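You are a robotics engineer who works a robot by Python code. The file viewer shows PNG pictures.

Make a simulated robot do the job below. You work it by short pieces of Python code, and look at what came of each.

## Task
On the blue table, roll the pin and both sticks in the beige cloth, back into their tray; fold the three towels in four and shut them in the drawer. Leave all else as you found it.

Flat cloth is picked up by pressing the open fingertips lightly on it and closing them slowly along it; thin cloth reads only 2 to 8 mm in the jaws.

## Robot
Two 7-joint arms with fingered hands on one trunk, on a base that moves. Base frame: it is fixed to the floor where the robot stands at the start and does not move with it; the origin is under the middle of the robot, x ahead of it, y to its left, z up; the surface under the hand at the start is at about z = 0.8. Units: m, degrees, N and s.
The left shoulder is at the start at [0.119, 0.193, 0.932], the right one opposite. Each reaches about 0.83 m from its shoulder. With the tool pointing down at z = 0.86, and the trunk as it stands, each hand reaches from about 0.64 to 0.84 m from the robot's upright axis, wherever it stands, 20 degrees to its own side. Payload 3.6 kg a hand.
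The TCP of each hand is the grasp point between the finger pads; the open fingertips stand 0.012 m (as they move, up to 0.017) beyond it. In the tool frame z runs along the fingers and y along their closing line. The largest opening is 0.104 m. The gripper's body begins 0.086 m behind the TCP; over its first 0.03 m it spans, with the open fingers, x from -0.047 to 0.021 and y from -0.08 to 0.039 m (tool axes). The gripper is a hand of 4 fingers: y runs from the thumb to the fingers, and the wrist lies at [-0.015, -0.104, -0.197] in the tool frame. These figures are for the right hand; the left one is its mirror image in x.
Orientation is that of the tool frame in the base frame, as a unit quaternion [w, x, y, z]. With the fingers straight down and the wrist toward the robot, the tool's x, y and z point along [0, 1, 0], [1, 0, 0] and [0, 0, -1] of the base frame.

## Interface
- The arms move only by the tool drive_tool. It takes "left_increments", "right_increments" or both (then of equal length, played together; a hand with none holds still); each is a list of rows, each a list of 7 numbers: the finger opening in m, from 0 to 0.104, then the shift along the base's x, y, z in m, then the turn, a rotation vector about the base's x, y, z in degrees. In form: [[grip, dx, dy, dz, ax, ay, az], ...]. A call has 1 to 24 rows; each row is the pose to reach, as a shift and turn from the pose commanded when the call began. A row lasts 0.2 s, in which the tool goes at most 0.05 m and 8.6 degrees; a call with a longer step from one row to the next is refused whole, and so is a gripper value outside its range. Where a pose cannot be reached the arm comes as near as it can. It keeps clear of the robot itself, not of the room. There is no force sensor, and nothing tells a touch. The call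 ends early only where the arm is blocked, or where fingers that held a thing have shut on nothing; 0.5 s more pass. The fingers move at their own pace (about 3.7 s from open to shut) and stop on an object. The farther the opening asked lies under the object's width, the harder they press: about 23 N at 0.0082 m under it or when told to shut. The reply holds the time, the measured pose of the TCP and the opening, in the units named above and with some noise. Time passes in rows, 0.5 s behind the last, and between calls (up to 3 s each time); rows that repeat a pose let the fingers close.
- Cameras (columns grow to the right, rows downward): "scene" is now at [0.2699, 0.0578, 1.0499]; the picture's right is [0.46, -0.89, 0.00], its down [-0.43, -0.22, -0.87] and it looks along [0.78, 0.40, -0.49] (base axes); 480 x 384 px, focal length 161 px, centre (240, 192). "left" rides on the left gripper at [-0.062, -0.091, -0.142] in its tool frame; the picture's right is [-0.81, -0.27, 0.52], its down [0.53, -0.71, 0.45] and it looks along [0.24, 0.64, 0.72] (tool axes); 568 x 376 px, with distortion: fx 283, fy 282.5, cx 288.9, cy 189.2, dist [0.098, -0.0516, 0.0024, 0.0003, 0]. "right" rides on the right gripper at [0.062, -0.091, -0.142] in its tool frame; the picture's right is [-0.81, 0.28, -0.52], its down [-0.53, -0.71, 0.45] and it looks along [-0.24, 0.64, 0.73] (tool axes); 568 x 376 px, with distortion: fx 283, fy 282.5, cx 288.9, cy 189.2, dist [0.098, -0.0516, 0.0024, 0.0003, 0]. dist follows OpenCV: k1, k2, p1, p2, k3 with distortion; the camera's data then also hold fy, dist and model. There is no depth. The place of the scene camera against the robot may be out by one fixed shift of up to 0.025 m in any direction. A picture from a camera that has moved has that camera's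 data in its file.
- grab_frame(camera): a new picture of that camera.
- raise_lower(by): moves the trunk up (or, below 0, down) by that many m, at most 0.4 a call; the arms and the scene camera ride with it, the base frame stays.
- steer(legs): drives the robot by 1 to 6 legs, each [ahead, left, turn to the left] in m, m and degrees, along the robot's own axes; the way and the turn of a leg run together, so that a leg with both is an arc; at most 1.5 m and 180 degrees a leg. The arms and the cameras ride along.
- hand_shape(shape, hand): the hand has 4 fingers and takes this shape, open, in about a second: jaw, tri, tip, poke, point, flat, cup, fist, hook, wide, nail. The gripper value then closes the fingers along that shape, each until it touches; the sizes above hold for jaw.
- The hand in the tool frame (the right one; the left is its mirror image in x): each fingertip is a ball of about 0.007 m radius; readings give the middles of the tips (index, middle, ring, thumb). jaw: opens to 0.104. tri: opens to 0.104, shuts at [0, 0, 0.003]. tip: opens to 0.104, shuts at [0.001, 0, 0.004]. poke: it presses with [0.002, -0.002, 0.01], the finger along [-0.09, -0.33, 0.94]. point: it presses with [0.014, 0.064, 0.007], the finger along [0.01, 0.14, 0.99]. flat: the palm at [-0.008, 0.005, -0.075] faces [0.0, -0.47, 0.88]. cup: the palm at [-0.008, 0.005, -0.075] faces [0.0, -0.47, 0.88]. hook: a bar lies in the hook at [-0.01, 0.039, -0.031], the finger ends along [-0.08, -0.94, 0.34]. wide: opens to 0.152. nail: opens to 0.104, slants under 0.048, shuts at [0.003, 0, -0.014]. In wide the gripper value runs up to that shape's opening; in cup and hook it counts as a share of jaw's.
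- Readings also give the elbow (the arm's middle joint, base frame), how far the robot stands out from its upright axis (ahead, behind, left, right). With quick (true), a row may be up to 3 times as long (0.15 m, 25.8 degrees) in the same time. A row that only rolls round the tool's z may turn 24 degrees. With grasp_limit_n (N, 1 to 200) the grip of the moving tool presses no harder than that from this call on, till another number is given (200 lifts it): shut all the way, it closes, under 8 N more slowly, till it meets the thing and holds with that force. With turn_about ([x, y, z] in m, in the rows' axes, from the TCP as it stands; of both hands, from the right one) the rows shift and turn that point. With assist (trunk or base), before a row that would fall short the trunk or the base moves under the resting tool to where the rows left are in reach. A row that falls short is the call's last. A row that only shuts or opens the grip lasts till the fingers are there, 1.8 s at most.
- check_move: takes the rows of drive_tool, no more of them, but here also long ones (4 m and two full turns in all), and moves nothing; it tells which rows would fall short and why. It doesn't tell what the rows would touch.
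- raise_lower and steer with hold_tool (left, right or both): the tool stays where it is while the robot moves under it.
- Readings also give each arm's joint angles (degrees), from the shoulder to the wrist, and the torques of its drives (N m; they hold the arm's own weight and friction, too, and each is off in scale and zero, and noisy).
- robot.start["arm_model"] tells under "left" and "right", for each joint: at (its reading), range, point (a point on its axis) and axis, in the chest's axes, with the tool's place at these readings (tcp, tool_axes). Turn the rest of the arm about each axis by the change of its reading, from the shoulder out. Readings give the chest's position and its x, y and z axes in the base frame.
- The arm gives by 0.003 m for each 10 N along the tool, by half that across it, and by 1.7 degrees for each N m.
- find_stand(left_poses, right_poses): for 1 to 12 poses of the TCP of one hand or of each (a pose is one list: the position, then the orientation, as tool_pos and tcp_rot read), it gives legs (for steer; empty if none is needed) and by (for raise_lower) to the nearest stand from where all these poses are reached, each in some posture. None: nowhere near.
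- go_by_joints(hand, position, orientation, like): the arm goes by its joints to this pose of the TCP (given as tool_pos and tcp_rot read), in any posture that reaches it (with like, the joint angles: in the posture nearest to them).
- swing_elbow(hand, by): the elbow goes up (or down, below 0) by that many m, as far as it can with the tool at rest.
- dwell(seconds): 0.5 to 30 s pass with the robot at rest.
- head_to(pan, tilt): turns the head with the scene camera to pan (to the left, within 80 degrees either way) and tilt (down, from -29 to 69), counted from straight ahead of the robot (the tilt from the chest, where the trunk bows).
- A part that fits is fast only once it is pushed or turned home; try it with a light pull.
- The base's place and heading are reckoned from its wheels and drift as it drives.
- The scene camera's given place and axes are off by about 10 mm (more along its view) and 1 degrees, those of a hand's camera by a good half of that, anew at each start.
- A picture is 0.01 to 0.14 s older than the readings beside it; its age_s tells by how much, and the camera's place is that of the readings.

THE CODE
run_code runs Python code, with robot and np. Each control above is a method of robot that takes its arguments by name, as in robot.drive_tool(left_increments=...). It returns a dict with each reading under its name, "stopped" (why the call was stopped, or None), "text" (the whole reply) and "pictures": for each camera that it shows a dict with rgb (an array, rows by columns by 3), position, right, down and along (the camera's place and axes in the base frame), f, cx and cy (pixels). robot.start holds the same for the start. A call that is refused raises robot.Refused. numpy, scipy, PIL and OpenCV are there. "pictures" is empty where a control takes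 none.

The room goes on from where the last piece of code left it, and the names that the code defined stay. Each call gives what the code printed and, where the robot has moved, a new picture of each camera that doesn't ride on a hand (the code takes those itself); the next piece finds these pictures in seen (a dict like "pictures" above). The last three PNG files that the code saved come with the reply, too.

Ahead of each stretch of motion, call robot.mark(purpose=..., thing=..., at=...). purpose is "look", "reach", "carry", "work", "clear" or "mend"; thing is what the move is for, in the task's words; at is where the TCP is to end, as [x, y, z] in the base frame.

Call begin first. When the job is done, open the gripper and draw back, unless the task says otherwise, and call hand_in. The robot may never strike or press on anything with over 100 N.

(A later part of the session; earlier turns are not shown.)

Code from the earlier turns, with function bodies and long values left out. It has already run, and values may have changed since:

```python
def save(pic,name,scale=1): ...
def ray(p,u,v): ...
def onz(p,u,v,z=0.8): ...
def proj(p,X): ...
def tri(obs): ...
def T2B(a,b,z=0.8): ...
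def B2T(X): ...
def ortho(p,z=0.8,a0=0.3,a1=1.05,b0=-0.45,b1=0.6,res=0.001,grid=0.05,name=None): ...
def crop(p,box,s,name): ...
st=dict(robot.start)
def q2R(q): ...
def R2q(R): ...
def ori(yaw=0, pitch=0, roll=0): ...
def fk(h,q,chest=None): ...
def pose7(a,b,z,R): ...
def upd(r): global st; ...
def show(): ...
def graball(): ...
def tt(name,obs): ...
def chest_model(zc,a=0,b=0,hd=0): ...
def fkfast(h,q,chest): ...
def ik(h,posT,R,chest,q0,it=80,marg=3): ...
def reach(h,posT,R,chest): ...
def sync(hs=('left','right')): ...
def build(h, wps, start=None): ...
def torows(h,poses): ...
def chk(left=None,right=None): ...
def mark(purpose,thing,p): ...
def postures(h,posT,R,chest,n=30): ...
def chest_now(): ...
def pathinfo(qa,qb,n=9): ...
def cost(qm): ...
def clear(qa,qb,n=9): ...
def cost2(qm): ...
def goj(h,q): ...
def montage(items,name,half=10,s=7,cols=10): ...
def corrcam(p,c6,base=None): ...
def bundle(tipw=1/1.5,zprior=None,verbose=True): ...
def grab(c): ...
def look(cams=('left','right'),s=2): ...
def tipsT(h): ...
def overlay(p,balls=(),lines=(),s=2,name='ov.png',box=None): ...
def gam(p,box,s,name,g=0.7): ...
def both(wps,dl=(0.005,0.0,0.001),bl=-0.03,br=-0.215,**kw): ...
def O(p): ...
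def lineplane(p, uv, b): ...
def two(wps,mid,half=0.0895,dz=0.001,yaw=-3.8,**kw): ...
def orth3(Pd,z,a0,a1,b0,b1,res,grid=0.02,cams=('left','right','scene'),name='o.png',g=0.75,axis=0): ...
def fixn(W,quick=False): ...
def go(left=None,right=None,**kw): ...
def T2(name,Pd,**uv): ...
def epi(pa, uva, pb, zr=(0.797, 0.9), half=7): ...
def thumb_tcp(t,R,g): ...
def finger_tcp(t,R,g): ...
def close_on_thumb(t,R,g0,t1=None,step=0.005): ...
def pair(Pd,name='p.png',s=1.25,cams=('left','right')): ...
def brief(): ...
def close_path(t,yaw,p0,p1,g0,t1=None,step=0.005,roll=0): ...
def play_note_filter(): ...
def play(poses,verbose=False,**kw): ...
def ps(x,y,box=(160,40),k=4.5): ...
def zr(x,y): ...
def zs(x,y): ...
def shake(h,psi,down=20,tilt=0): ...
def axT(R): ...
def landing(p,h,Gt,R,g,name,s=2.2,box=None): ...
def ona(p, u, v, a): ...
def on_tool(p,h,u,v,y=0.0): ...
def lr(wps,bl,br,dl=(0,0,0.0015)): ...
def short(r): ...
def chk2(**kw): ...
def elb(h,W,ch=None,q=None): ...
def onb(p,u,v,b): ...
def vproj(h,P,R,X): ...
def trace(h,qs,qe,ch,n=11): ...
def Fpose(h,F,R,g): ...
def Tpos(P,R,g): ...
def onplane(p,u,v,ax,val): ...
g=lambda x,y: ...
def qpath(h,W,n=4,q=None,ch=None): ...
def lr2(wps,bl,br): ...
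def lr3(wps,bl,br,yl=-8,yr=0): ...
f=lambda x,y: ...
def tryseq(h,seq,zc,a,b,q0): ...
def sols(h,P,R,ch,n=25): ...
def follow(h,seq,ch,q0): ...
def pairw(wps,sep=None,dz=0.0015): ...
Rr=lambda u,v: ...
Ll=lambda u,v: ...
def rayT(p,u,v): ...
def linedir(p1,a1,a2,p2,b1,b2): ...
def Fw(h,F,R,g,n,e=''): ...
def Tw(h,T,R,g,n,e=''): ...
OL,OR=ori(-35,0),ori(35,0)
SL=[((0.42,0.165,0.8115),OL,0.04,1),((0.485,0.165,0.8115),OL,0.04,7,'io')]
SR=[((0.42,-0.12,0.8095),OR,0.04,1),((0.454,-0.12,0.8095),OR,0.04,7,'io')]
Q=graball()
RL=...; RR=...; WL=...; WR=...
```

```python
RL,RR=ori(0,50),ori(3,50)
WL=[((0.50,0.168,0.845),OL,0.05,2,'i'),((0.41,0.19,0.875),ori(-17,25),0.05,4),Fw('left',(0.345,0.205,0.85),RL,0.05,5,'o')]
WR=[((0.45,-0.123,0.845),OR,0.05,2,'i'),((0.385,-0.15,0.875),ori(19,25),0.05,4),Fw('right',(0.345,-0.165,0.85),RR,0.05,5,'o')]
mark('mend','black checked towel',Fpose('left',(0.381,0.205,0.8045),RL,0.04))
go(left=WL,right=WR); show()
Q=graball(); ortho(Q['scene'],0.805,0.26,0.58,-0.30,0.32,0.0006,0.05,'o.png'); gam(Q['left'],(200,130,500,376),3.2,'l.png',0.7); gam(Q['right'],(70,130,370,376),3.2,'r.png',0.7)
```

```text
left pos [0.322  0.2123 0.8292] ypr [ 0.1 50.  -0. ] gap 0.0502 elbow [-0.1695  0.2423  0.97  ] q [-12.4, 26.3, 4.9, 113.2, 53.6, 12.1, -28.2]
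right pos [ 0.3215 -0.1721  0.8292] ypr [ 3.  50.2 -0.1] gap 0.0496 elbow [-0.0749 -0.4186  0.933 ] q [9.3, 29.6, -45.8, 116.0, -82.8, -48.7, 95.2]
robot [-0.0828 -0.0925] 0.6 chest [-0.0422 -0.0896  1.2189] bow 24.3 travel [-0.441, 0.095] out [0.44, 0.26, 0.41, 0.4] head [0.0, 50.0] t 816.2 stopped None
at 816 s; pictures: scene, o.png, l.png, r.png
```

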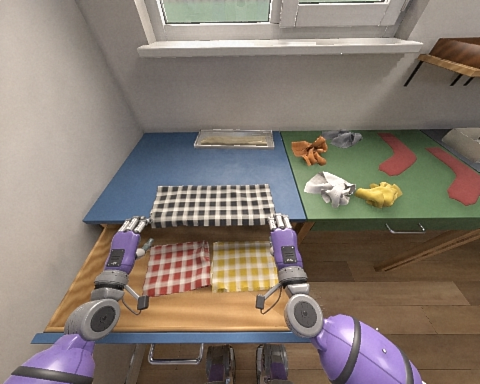

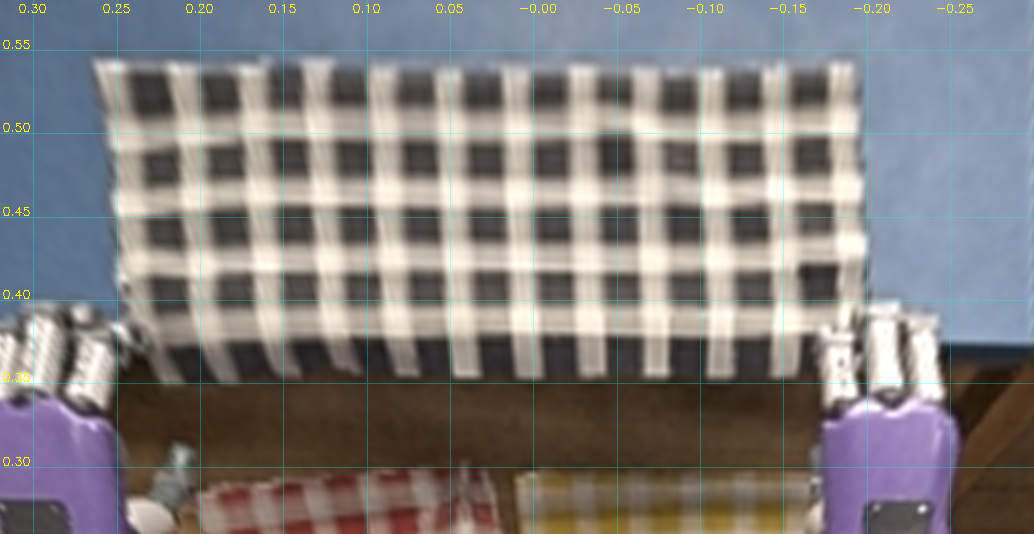

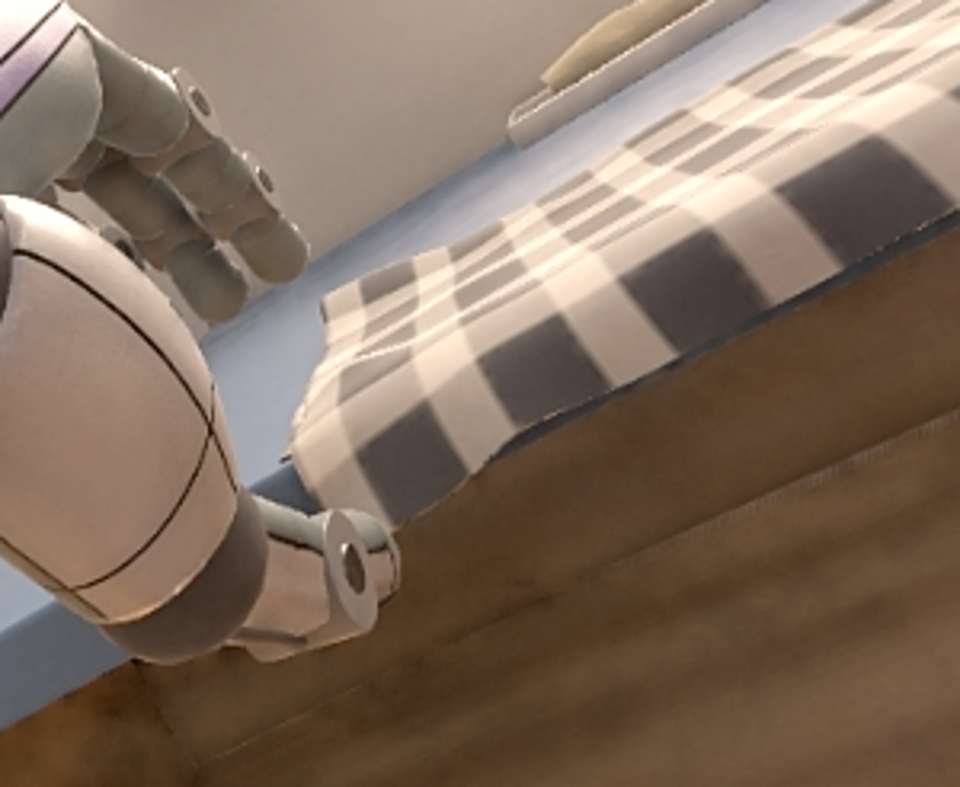

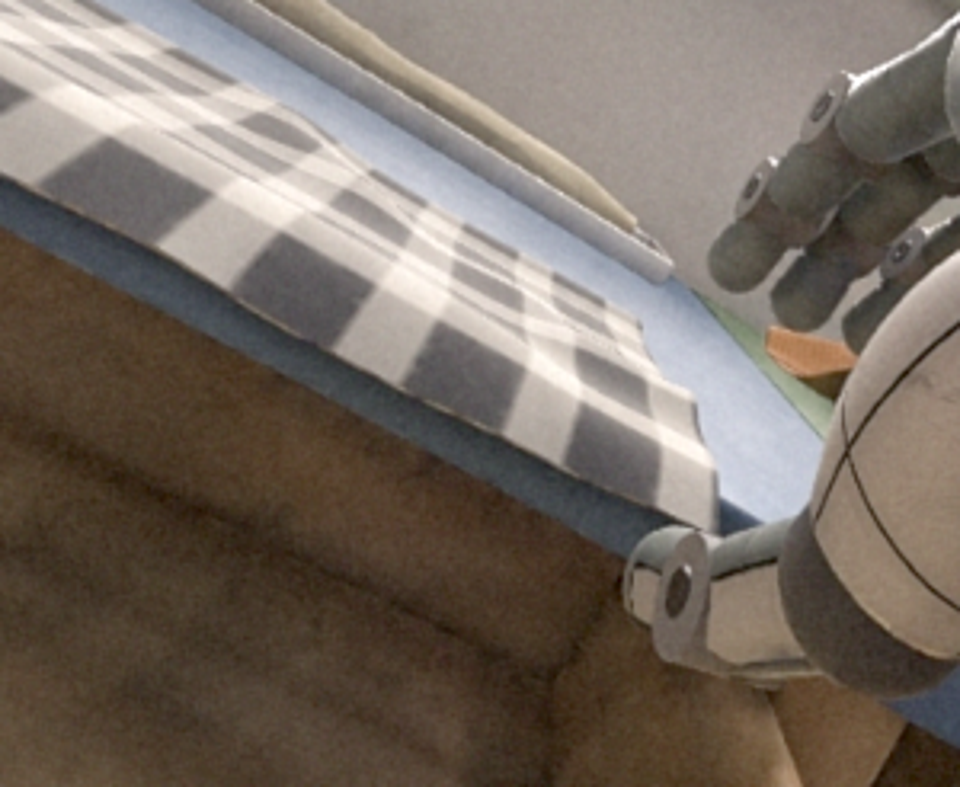

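```python
S=Q['scene'];L=Q['left'];R_=Q['right']
for nm,(ul,vl),(a,b) in (('e1',(470,475),(0.350,0.190)),('e2',(612,390),(0.353,0.151)),('e0',(395,528),(0.349,0.209))):
    uv=proj(S,T2B(a,b,0.805)); tt(nm,[(L,200+ul/3.2,130+vl/3.2),(S,*np.ravel(uv))])
for nm,(ul,vl),(a,b) in (('r1',(505,437),(0.355,-0.143)),('r2',(400,388),(0.354,-0.121))):
    uv=proj(S,T2B(a,b,0.805)); tt(nm,[(R_,70+ul/3.2,130+vl/3.2),(S,*np.ravel(uv))])
```

```text
e1 [0.3608 0.2017 0.7852] [0.0006 0.0006]
e2 [0.3649 0.1634 0.7849] [0.0025 0.0025]
e0 [0.3613 0.2236 0.7823] [0.0009 0.0009]
r1 [ 0.3626 -0.1458  0.791 ] [0.0011 0.0011]
r2 [ 0.3625 -0.1221  0.7895] [0.0002 0.0002]
at 816 s; pictures: none, as the robot has not moved
```

```python
def seq(h,R,b):
    return [Tw(h,(0.325,b,0.772),R,0.045,3,'ig'),Tw(h,(0.363,b,0.771),R,0.045,3),Tw(h,(0.3675,b,0.782),R,0.026,4,'g'),Tw(h,(0.368,b,0.790),R,0.010,4,'g'),Tw(h,(0.3668,b,0.7945),R,0.0,3,'g'),(None,None,0.0,3)]
WL,WR=seq('left',RL,0.215),seq('right',RR,-0.172)
go(left=WL,right=WR,grasp_limit_n=14); brief(); print(tipsT('left'),tipsT('right'))
Q=graball(); ortho(Q['scene'],0.805,0.26,0.58,-0.30,0.32,0.0006,0.05,'o.png'); gam(Q['left'],(200,130,500,376),3.2,'l.png',0.7); gam(Q['right'],(70,130,370,376),3.2,'r.png',0.7)
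```

```text
left [0.3696 0.2163 0.8044] gap 0.0115 err [0.7 1.3 1.9] elb [-0.12  0.25  0.95]
right [ 0.3696 -0.1711  0.8064] gap 0.0 err [0.7 0.8 3.9] elb [-0.04 -0.4   0.92]
[[0.3786 0.2101 0.8109]
 [0.3803 0.227  0.8125]
 [0.3755 0.2438 0.8105]
 [0.3671 0.2156 0.8003]] [[ 0.3763 -0.1645  0.8067]
 [ 0.3785 -0.182   0.807 ]
 [ 0.3735 -0.1989  0.8083]
 [ 0.3668 -0.1716  0.7961]]
at 822 s; pictures: scene, o.png, l.png, r.png
```

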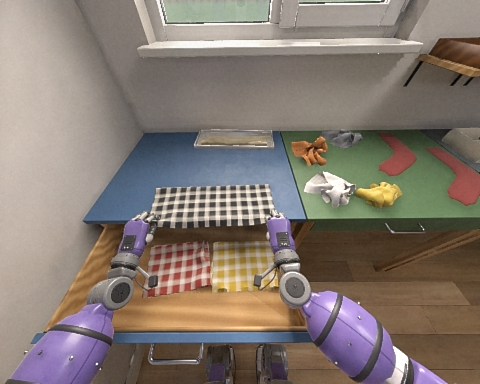

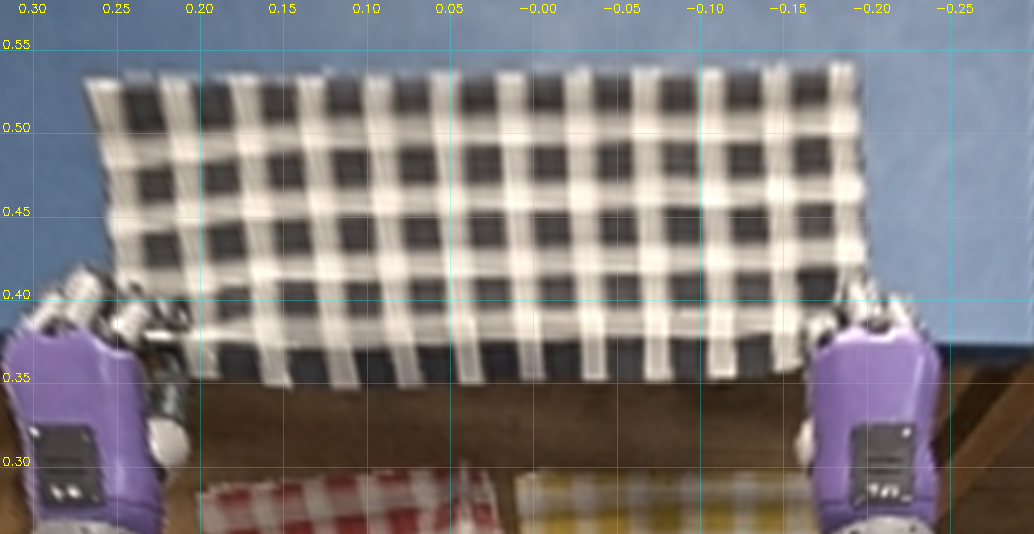

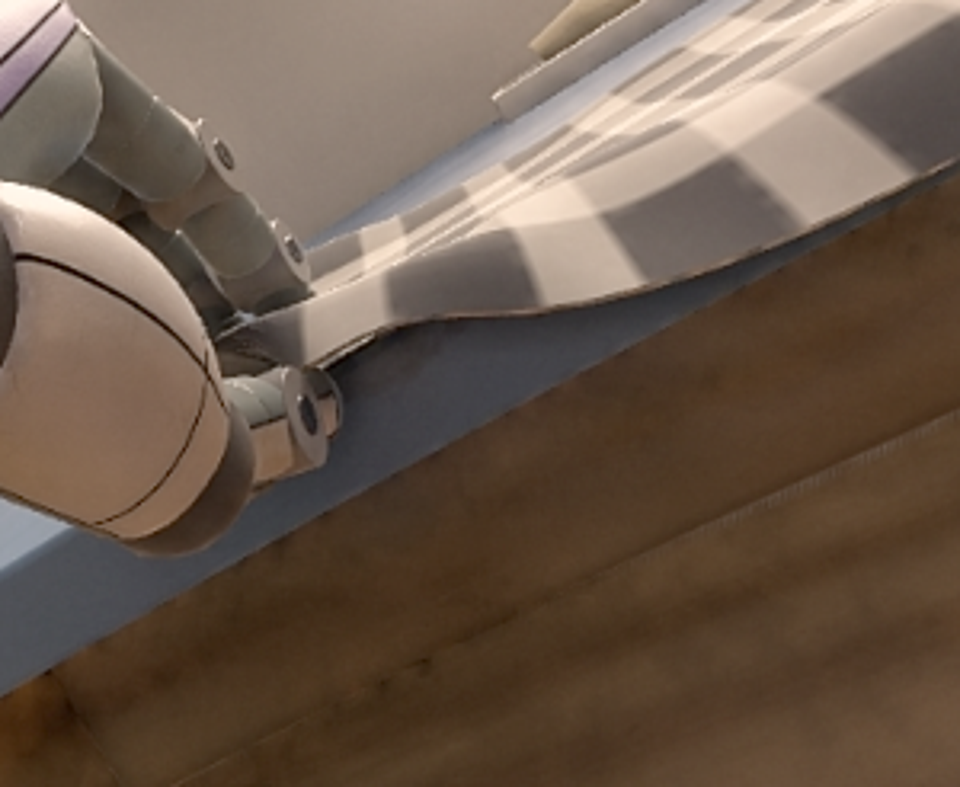

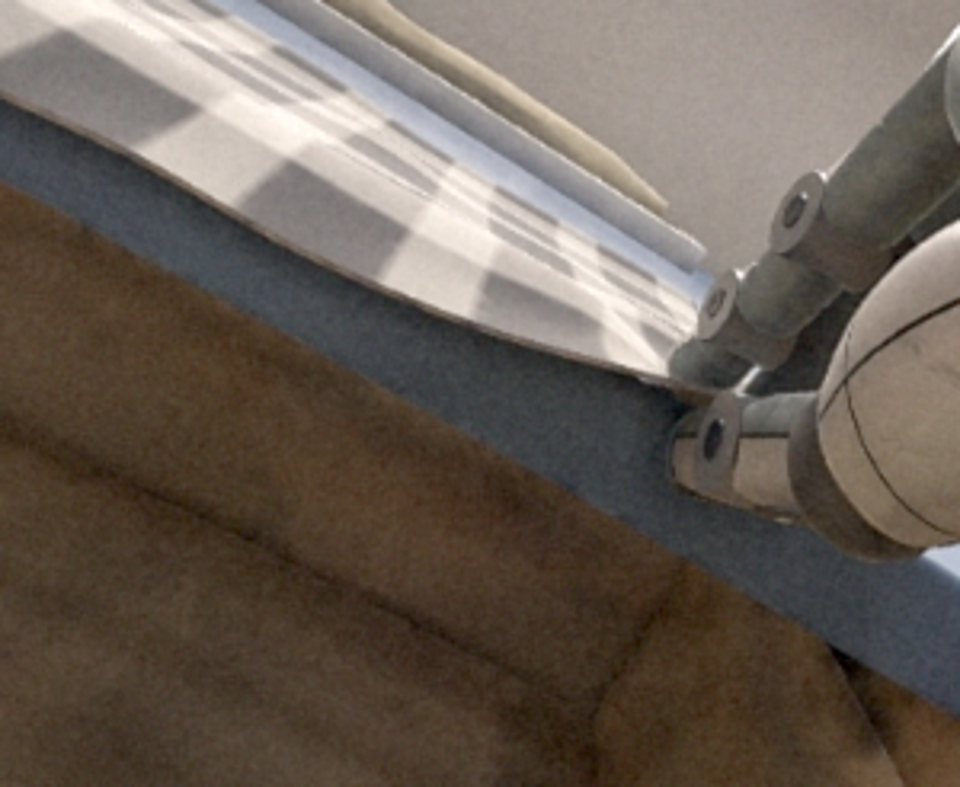

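```python
WL=[((0.371,0.215,0.82),RL,0.0,2,'i'),((0.385,0.215,0.85),ori(0,46),0.0,3,'o')]
WR=[((0.371,-0.172,0.82),RR,0.0,2,'i'),((0.385,-0.172,0.85),ori(3,46),0.0,3,'o')]
mark('mend','black checked towel',(0.385,0.215,0.85))
go(left=WL,right=WR,grasp_limit_n=14); brief(); print(tipsT('left'),tipsT('right'))
Q=graball(); ortho(Q['scene'],0.805,0.26,0.58,-0.30,0.32,0.0006,0.05,'o.png'); gam(Q['left'],(200,80,568,376),2.8,'l.png',0.7); gam(Q['right'],(0,80,370,376),2.8,'r.png',0.7)
```

```text
left [0.3862 0.2167 0.8511] gap 0.009 err [1.2 1.7 1.1] elb [-0.11  0.19  0.92]
right [ 0.385  -0.1718  0.8519] gap 0.0 err [-0.   0.2  1.9] elb [-0.03 -0.41  0.92]
[[0.3956 0.2106 0.857 ]
 [0.3959 0.2279 0.8568]
 [0.3912 0.2437 0.8569]
 [0.3834 0.216  0.8472]] [[ 0.392  -0.1664  0.8526]
 [ 0.3921 -0.1833  0.8513]
 [ 0.3851 -0.1994  0.8517]
 [ 0.3825 -0.1723  0.8438]]
at 824 s; pictures: scene, o.png, l.png, r.png
```

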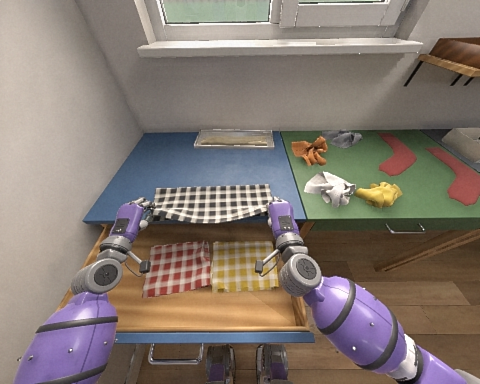

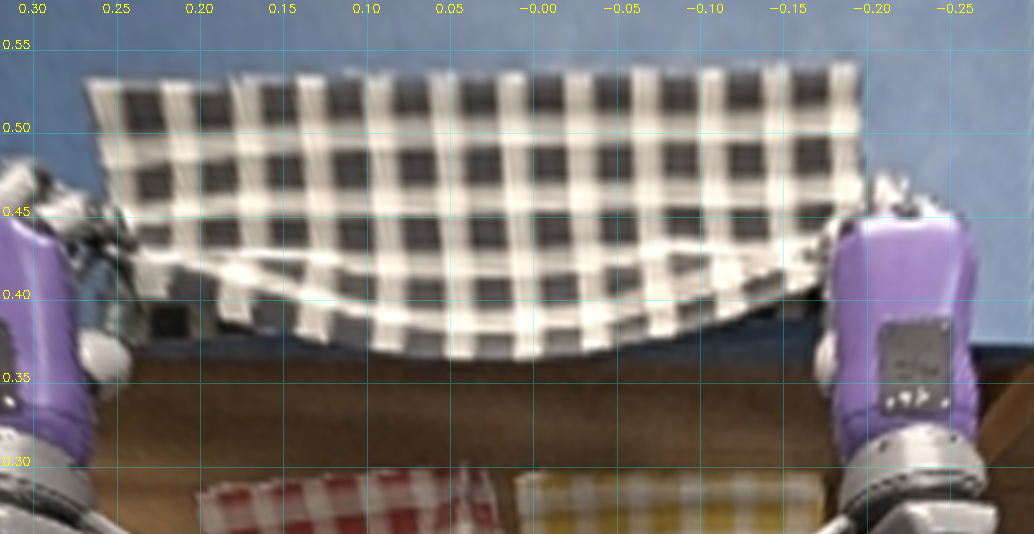

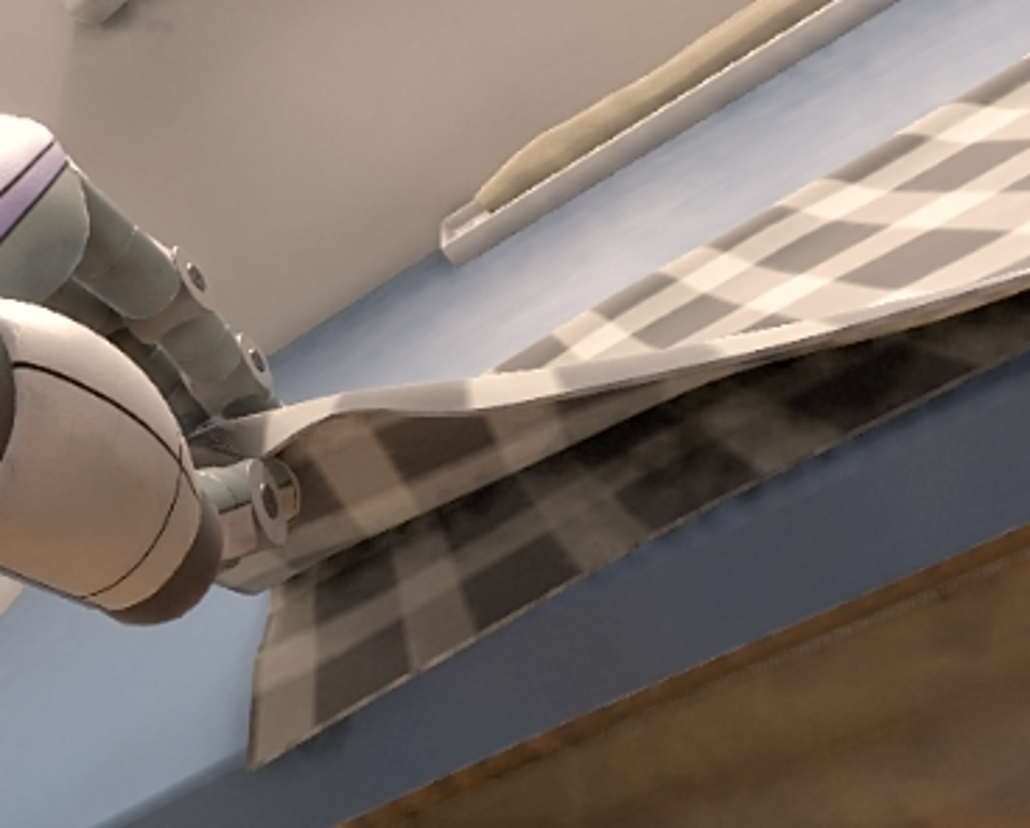

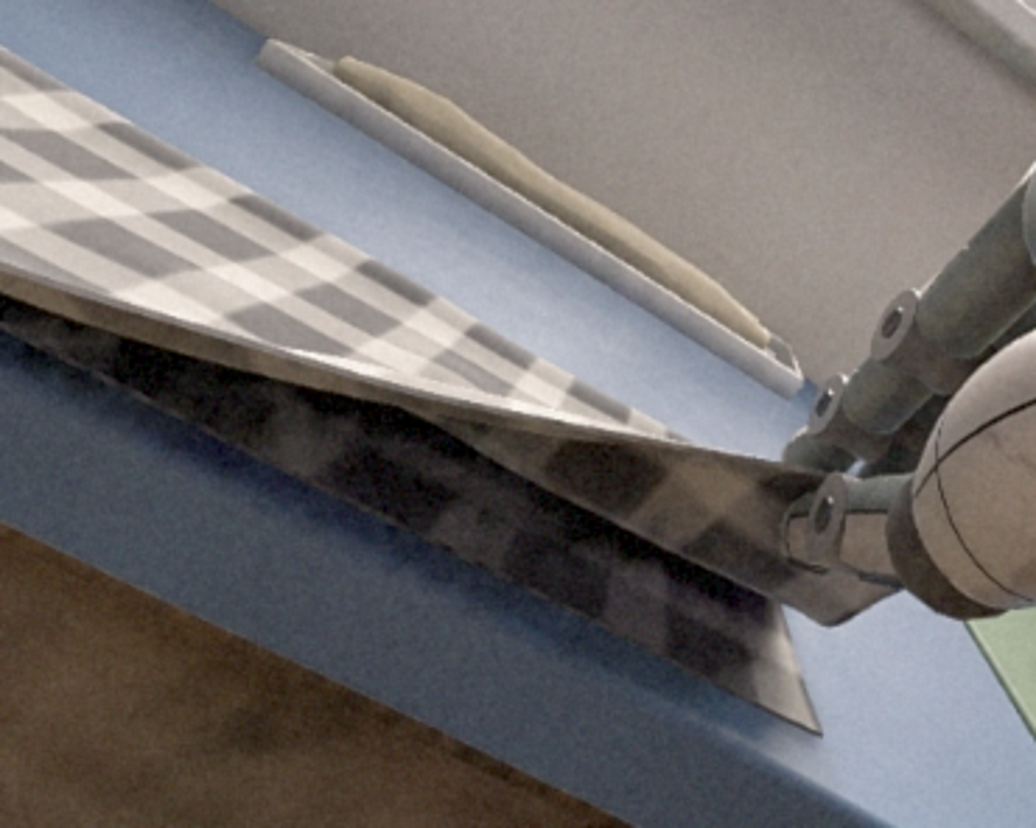

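```python
bl,br=0.217,-0.174
P=[(0.44,0.905,40,2,'i'),(0.50,0.93,34,2,''),(0.54,0.92,30,2,''),(0.535,0.895,30,1,''),(0.49,0.865,36,3,''),(0.45,0.843,42,2,''),(0.422,0.831,45,2,'o')]
WL=[((a-0.005,bl,z),ori(-6,p),0.0,n,e) for a,z,p,n,e in P]
WR=[((a+0.005,br,z),ori(8,p),0.0,n,e) for a,z,p,n,e in P]
print(elb('left',WL),elb('right',WR))
mark('mend','black checked towel',WL[-1][0])
go(left=WL,right=WR,grasp_limit_n=14); brief()
Q=graball(); ortho(Q['scene'],0.805,0.30,0.62,-0.30,0.32,0.0006,0.05,'o.png'); gam(Q['left'],(200,80,568,376),2.8,'l.png',0.7); gam(Q['right'],(0,80,370,376),2.8,'r.png',0.7)
```

```text
[(0.0, 0.19, 115), (0.0, 0.19, 108), (0.0, 0.19, 98), (0.0, 0.19, 96), (0.0, 0.19, 101), (0.0, 0.21, 102), (0.0, 0.24, 103)] [(0.0, -0.43, 119), (0.0, -0.42, 112), (0.0, -0.41, 101), (0.0, -0.41, 99), (0.0, -0.41, 105), (0.0, -0.4, 107), (0.0, -0.4, 107)]
left [0.418  0.218  0.8324] gap 0.009 err [1.  1.  1.4] elb [-0.08  0.25  0.94]
right [ 0.4261 -0.1737  0.8324] gap 0.0 err [-0.9  0.3  1.4] elb [-0.01 -0.4   0.92]
at 828 s; pictures: scene, o.png, l.png, r.png
```

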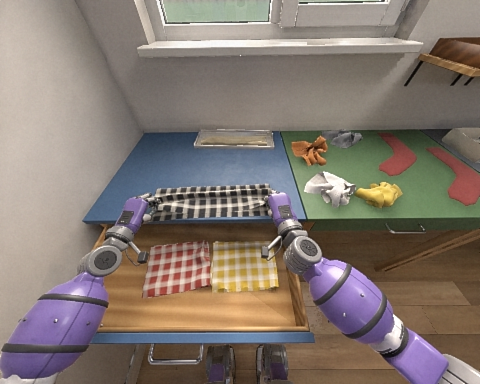

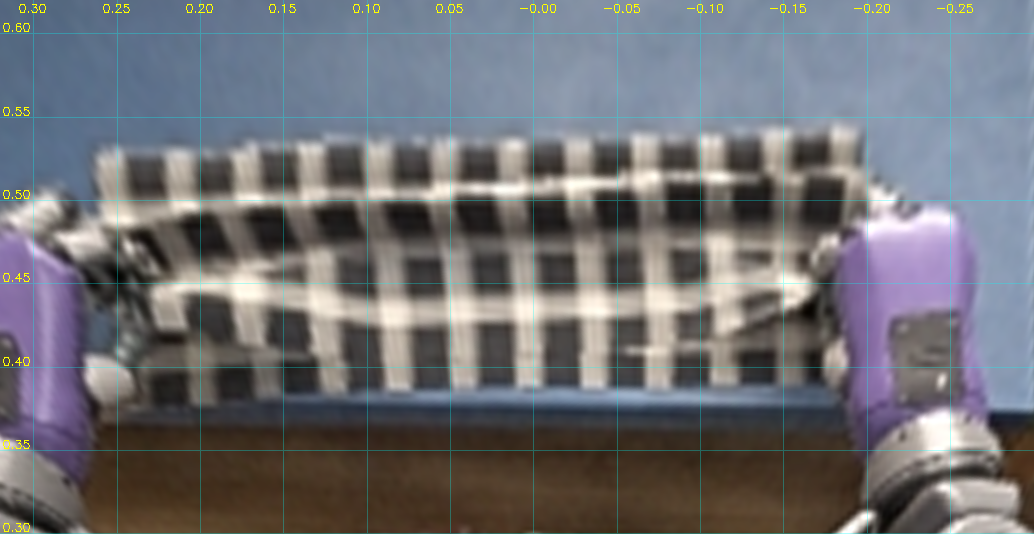

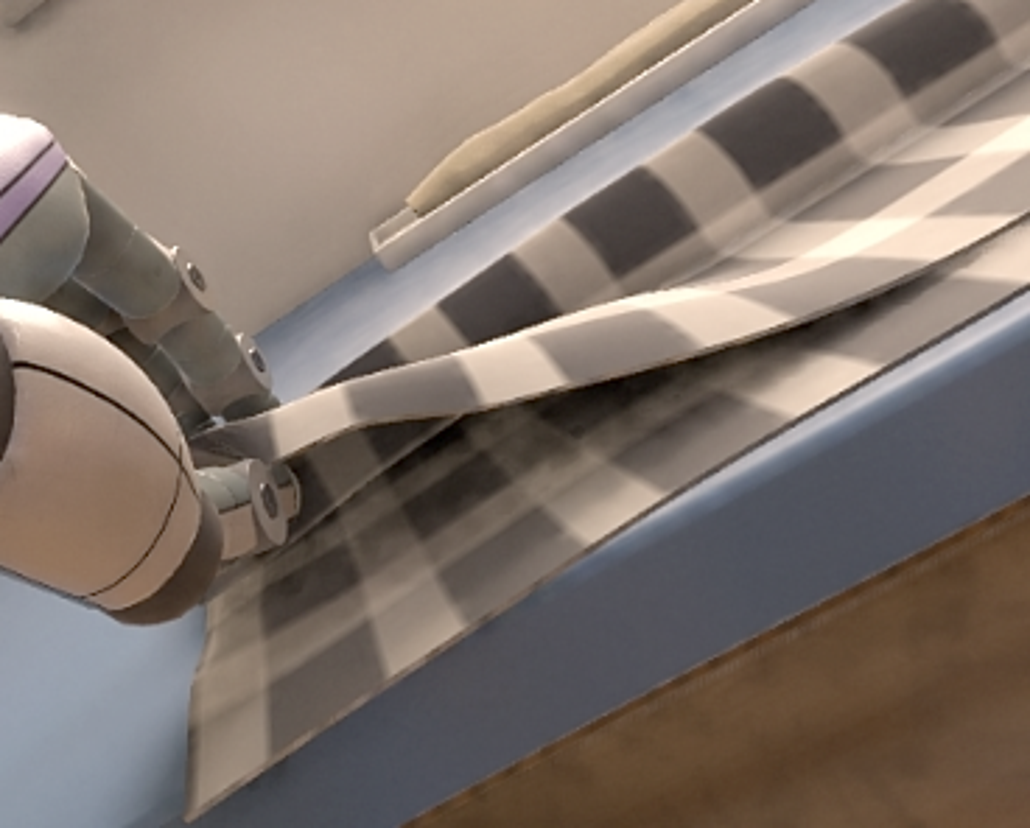

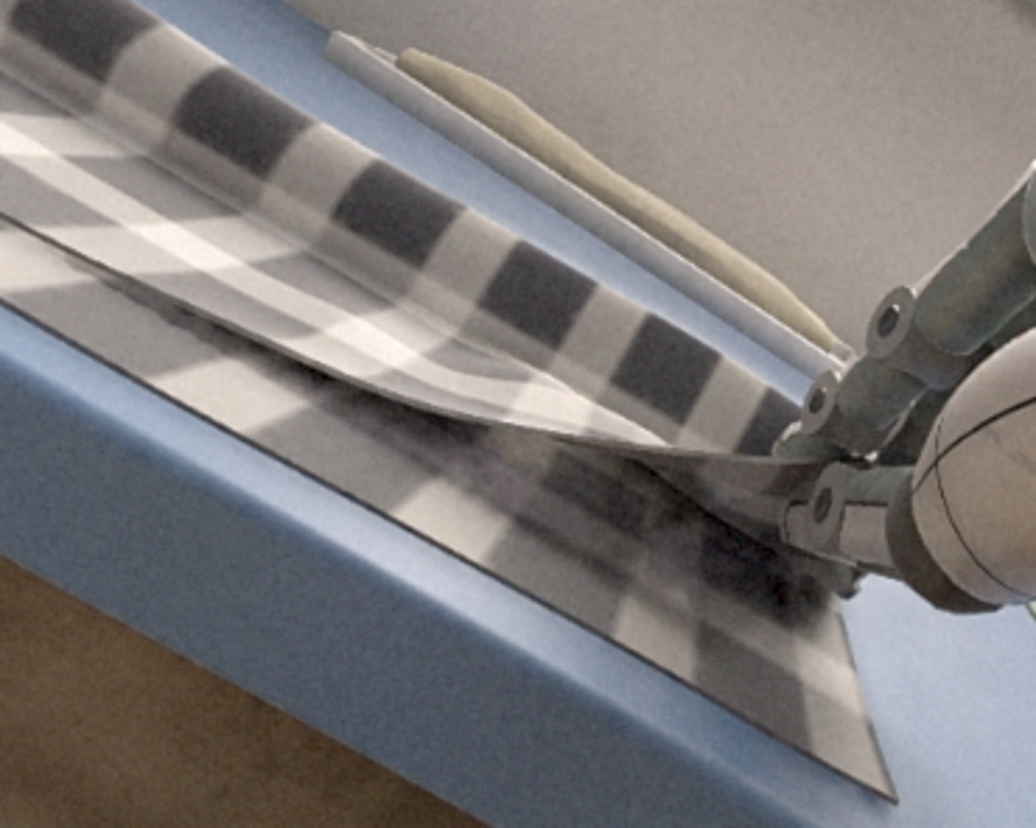

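```python
P=[(0.45,0.89,40,8,2,'i'),(0.51,0.955,32,14,3,''),(0.58,0.975,22,20,3,''),(0.65,0.95,16,24,3,'o')]
WL=[((a,bl,z),ori(-y,p),0.0,n,e) for a,z,p,y,n,e in P]
WR=[((a,br,z),ori(y,p),0.0,n,e) for a,z,p,y,n,e in P]
print(elb('left',WL),elb('right',WR))
mark('mend','black checked towel',WL[-1][0])
go(left=WL,right=WR,grasp_limit_n=14); brief()
Q=graball(); gam(Q['scene'],(100,100,330,250),4.5,'s.png',0.7); ortho(Q['scene'],0.80,0.33,0.75,-0.32,0.32,0.0006,0.05,'o.png'); pair(Q)
```

```text
[(0.0, 0.21, 109), (0.0, 0.24, 103), (0.0, 0.25, 80), (0.0, 0.22, 41)] [(0.0, -0.42, 116), (0.0, -0.44, 113), (0.0, -0.42, 92), (0.0, -0.37, 60)]
left [0.6512 0.218  0.951 ] gap 0.0086 err [1.2 1.  1. ] elb [0.24 0.22 1.09]
right [ 0.6503 -0.1736  0.9519] gap 0.0 err [0.3 0.4 1.9] elb [ 0.25 -0.37  1.08]
at 832 s; pictures: scene, s.png, o.png, p.png
```

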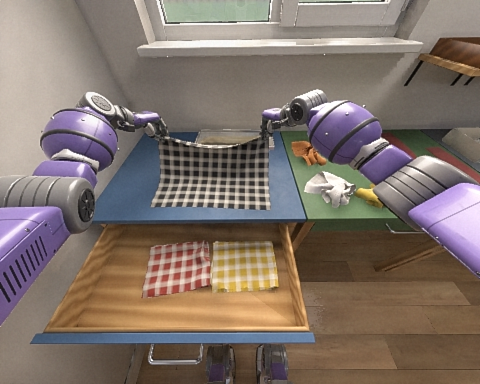

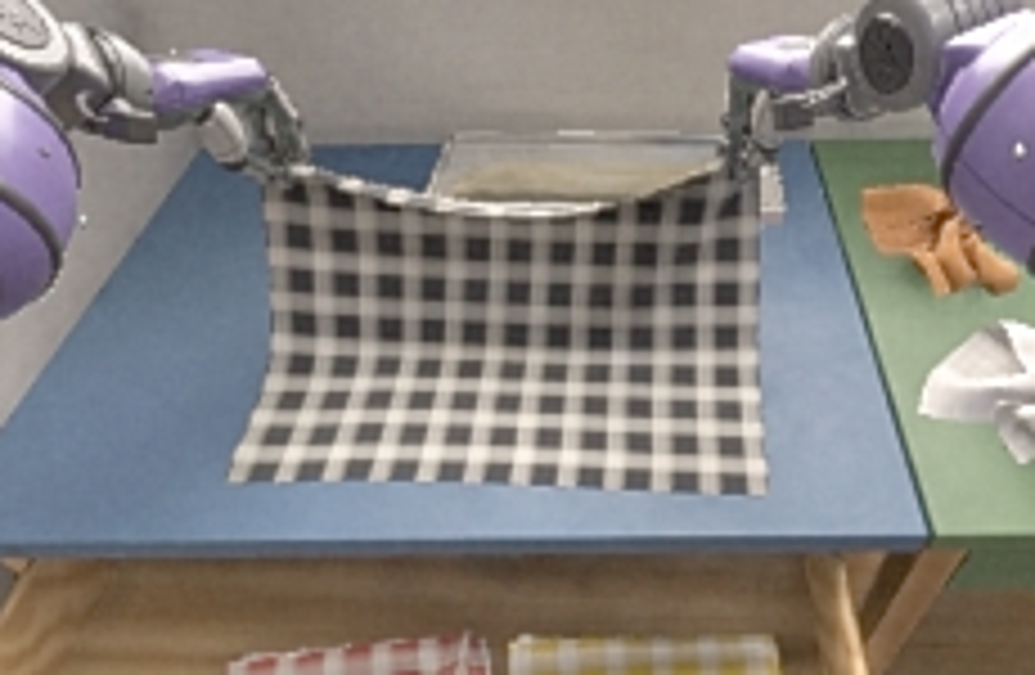

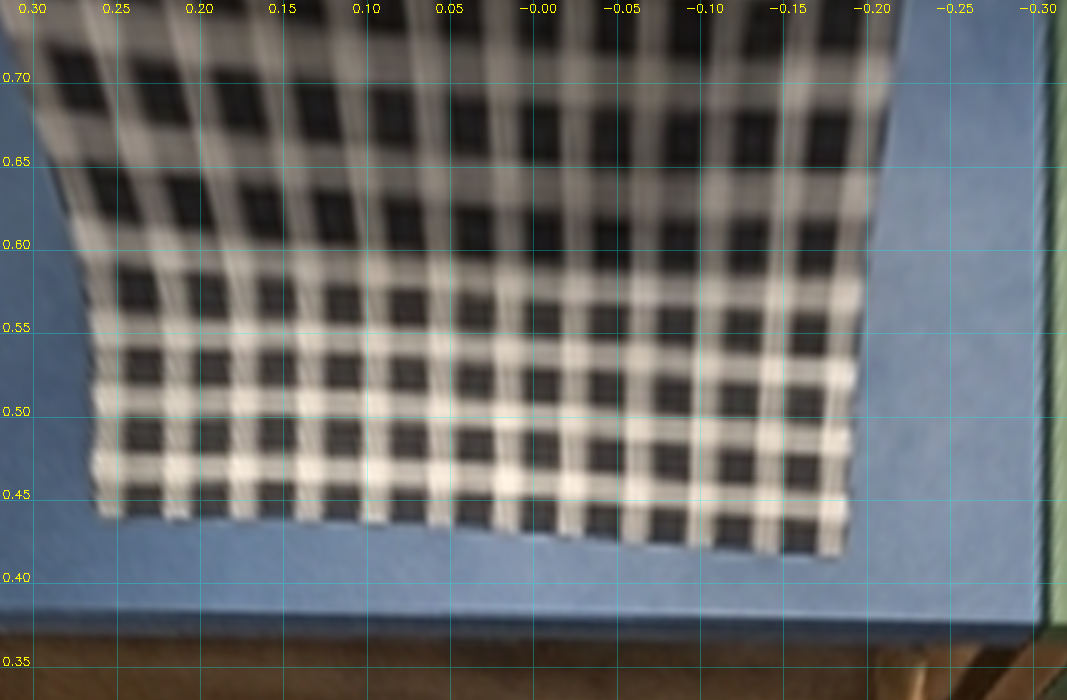

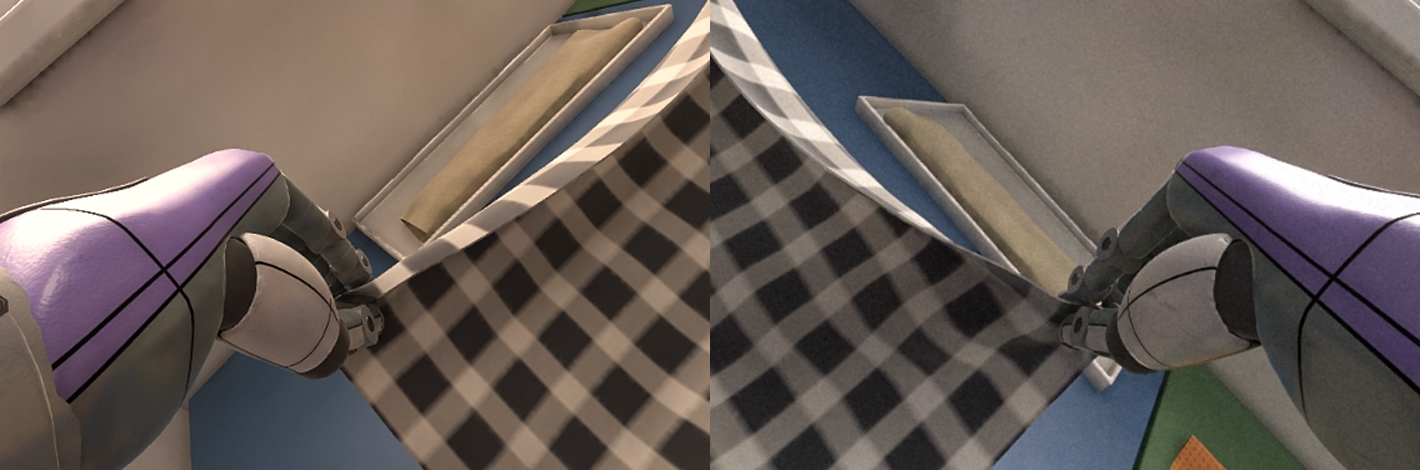

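```python
P=[(0.19,0.922,22,22,2,'i',0.3),(0.115,0.884,30,18,3,'',0.7),(0.066,0.852,38,14,2,'',1),(0.04,0.836,43,12,2,'o',1)]
WL=[((0.439+a,0.217+s*0.016,z),ori(-y-3,p),0.0,n,e) for a,z,p,y,n,e,s in P]
WR=[((0.417+a,-0.175+s*0.011,z),ori(y-3,p),0.0,n,e) for a,z,p,y,n,e,s in P]
print(elb('left',WL),elb('right',WR))
mark('work','black checked towel',WL[-1][0])
go(left=WL,right=WR,grasp_limit_n=14); brief()
Q=graball(); ortho(Q['scene'],0.803,0.36,0.68,-0.30,0.32,0.0006,0.05,'o.png'); gam(Q['left'],(200,80,568,376),2.8,'l.png',0.7); gam(Q['right'],(0,80,370,376),2.8,'r.png',0.7)
```

```text
[(0.0, 0.23, 52), (0.0, 0.25, 78), (0.0, 0.23, 86), (0.0, 0.22, 88)] [(0.0, -0.4, 80), (0.0, -0.42, 99), (0.0, -0.4, 104), (0.0, -0.38, 104)]
left [0.4804 0.2348 0.8369] gap 0.0086 err [1.4 1.8 0.9] elb [0.01 0.21 0.92]
right [ 0.4577 -0.164   0.8372] gap 0.0 err [0.7 0.  1.2] elb [ 0.01 -0.37  0.91]
at 834 s; pictures: scene, o.png, l.png, r.png
```

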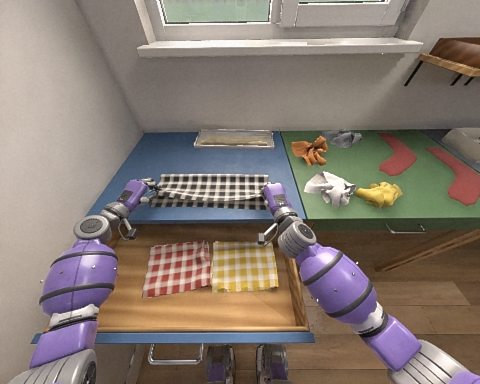

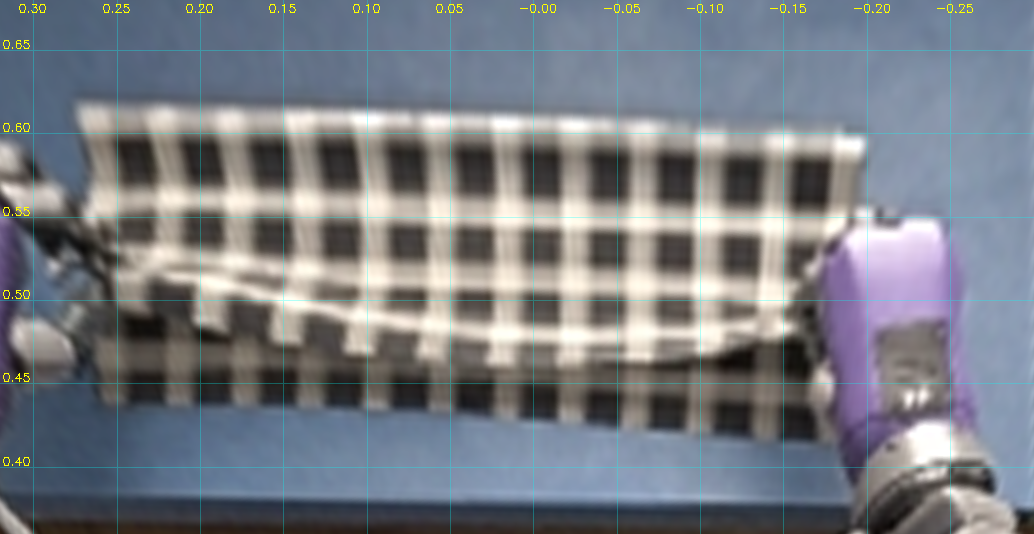

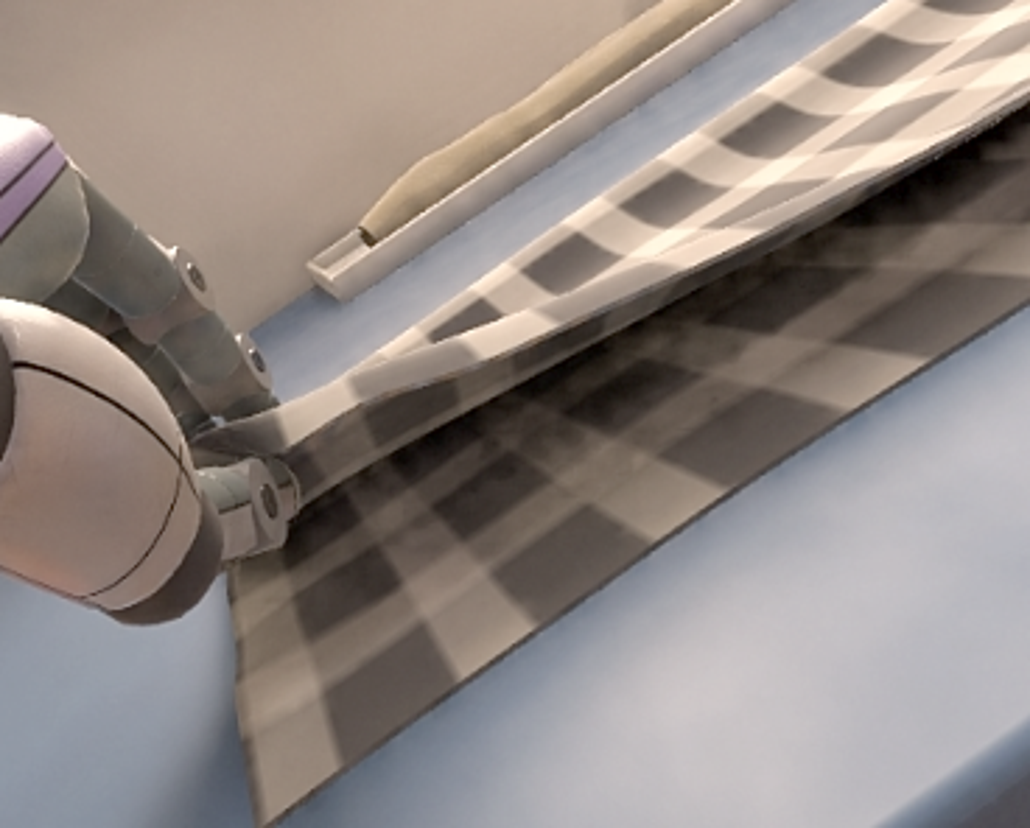

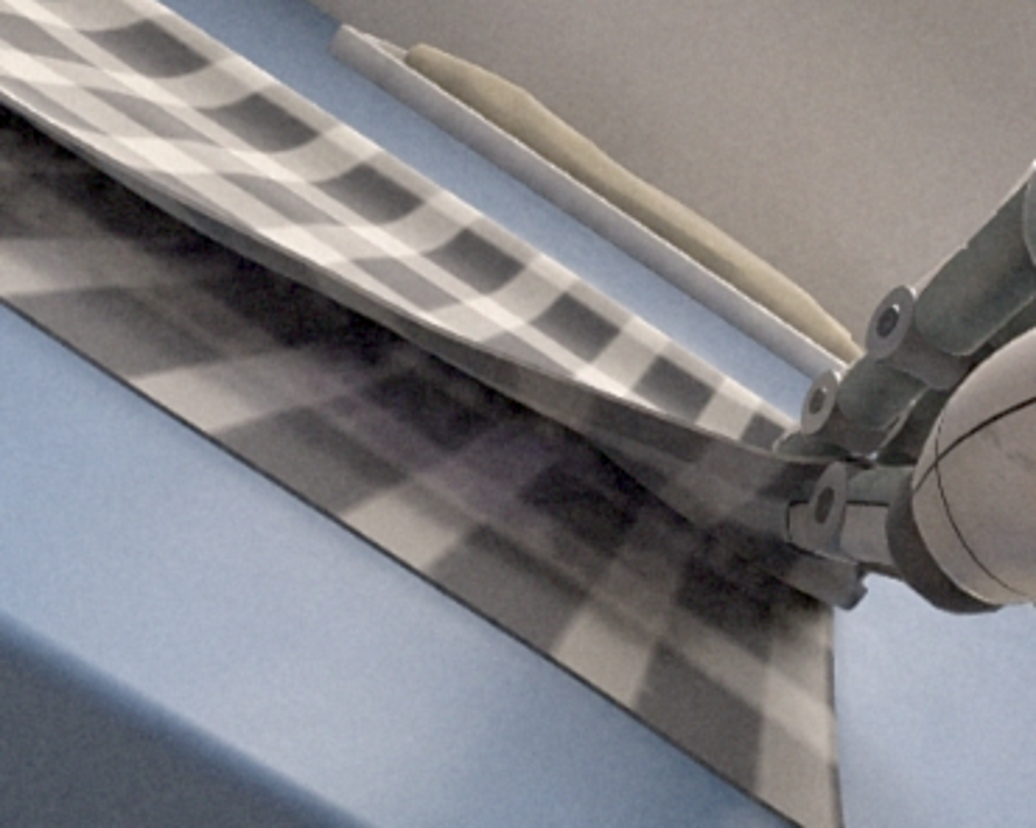

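```python
pl,pr=np.array([0.468,0.233,0.826]),np.array([0.447,-0.164,0.826])
dl,dr=np.array([-0.85,0.5,0]),np.array([-0.85,-0.5,0])
WL=[(pl,ori(-15,45),0.0,2,'i'),(pl+0.002*dl+[0,0,0.001],None,0.022,4),(pl+0.022*dl+[0,0,0.002],None,0.026,3),(pl+0.045*dl+[0,0,0.012],None,0.026,2),(pl+0.05*dl+[0,0,0.065],ori(-25,38),0.05,2,'o')]
WR=[(pr,ori(9,45),0.0,2,'i'),(pr+0.002*dr+[0,0,0.001],None,0.022,4),(pr+0.022*dr+[0,0,0.002],None,0.026,3),(pr+0.045*dr+[0,0,0.012],None,0.026,2),(pr+0.05*dr+[0,0,0.065],ori(19,38),0.05,2,'o')]
mark('clear','black checked towel',WL[-1][0])
go(left=WL,right=WR,grasp_limit_n=14); show()
Q=graball(); gam(Q['scene'],(100,130,330,240),4.5,'s.png',0.7); ortho(Q['scene'],0.803,0.36,0.68,-0.30,0.32,0.0006,0.05,'o.png'); pair(Q)
```

```text
left pos [0.4262 0.2597 0.892 ] ypr [-25.1  37.7  -0.1] gap 0.0496 elbow [-0.0254  0.2744  0.948 ] q [18.6, 31.3, 21.1, 97.9, 87.8, -47.6, -57.0]
right pos [ 0.4048 -0.1892  0.8924] ypr [19.1 38.1 -0.1] gap 0.0483 elbow [ 0.0143 -0.4756  0.967 ] q [27.1, 41.6, -36.1, 124.7, -17.5, -37.3, 54.0]
robot [-0.0828 -0.0924] 0.6 chest [-0.0423 -0.0896  1.2189] bow 24.3 travel [-0.441, 0.095] out [0.56, 0.26, 0.52, 0.46] head [0.0, 50.0] t 837.8 stopped None
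at 838 s; pictures: scene, s.png, o.png, p.png
```

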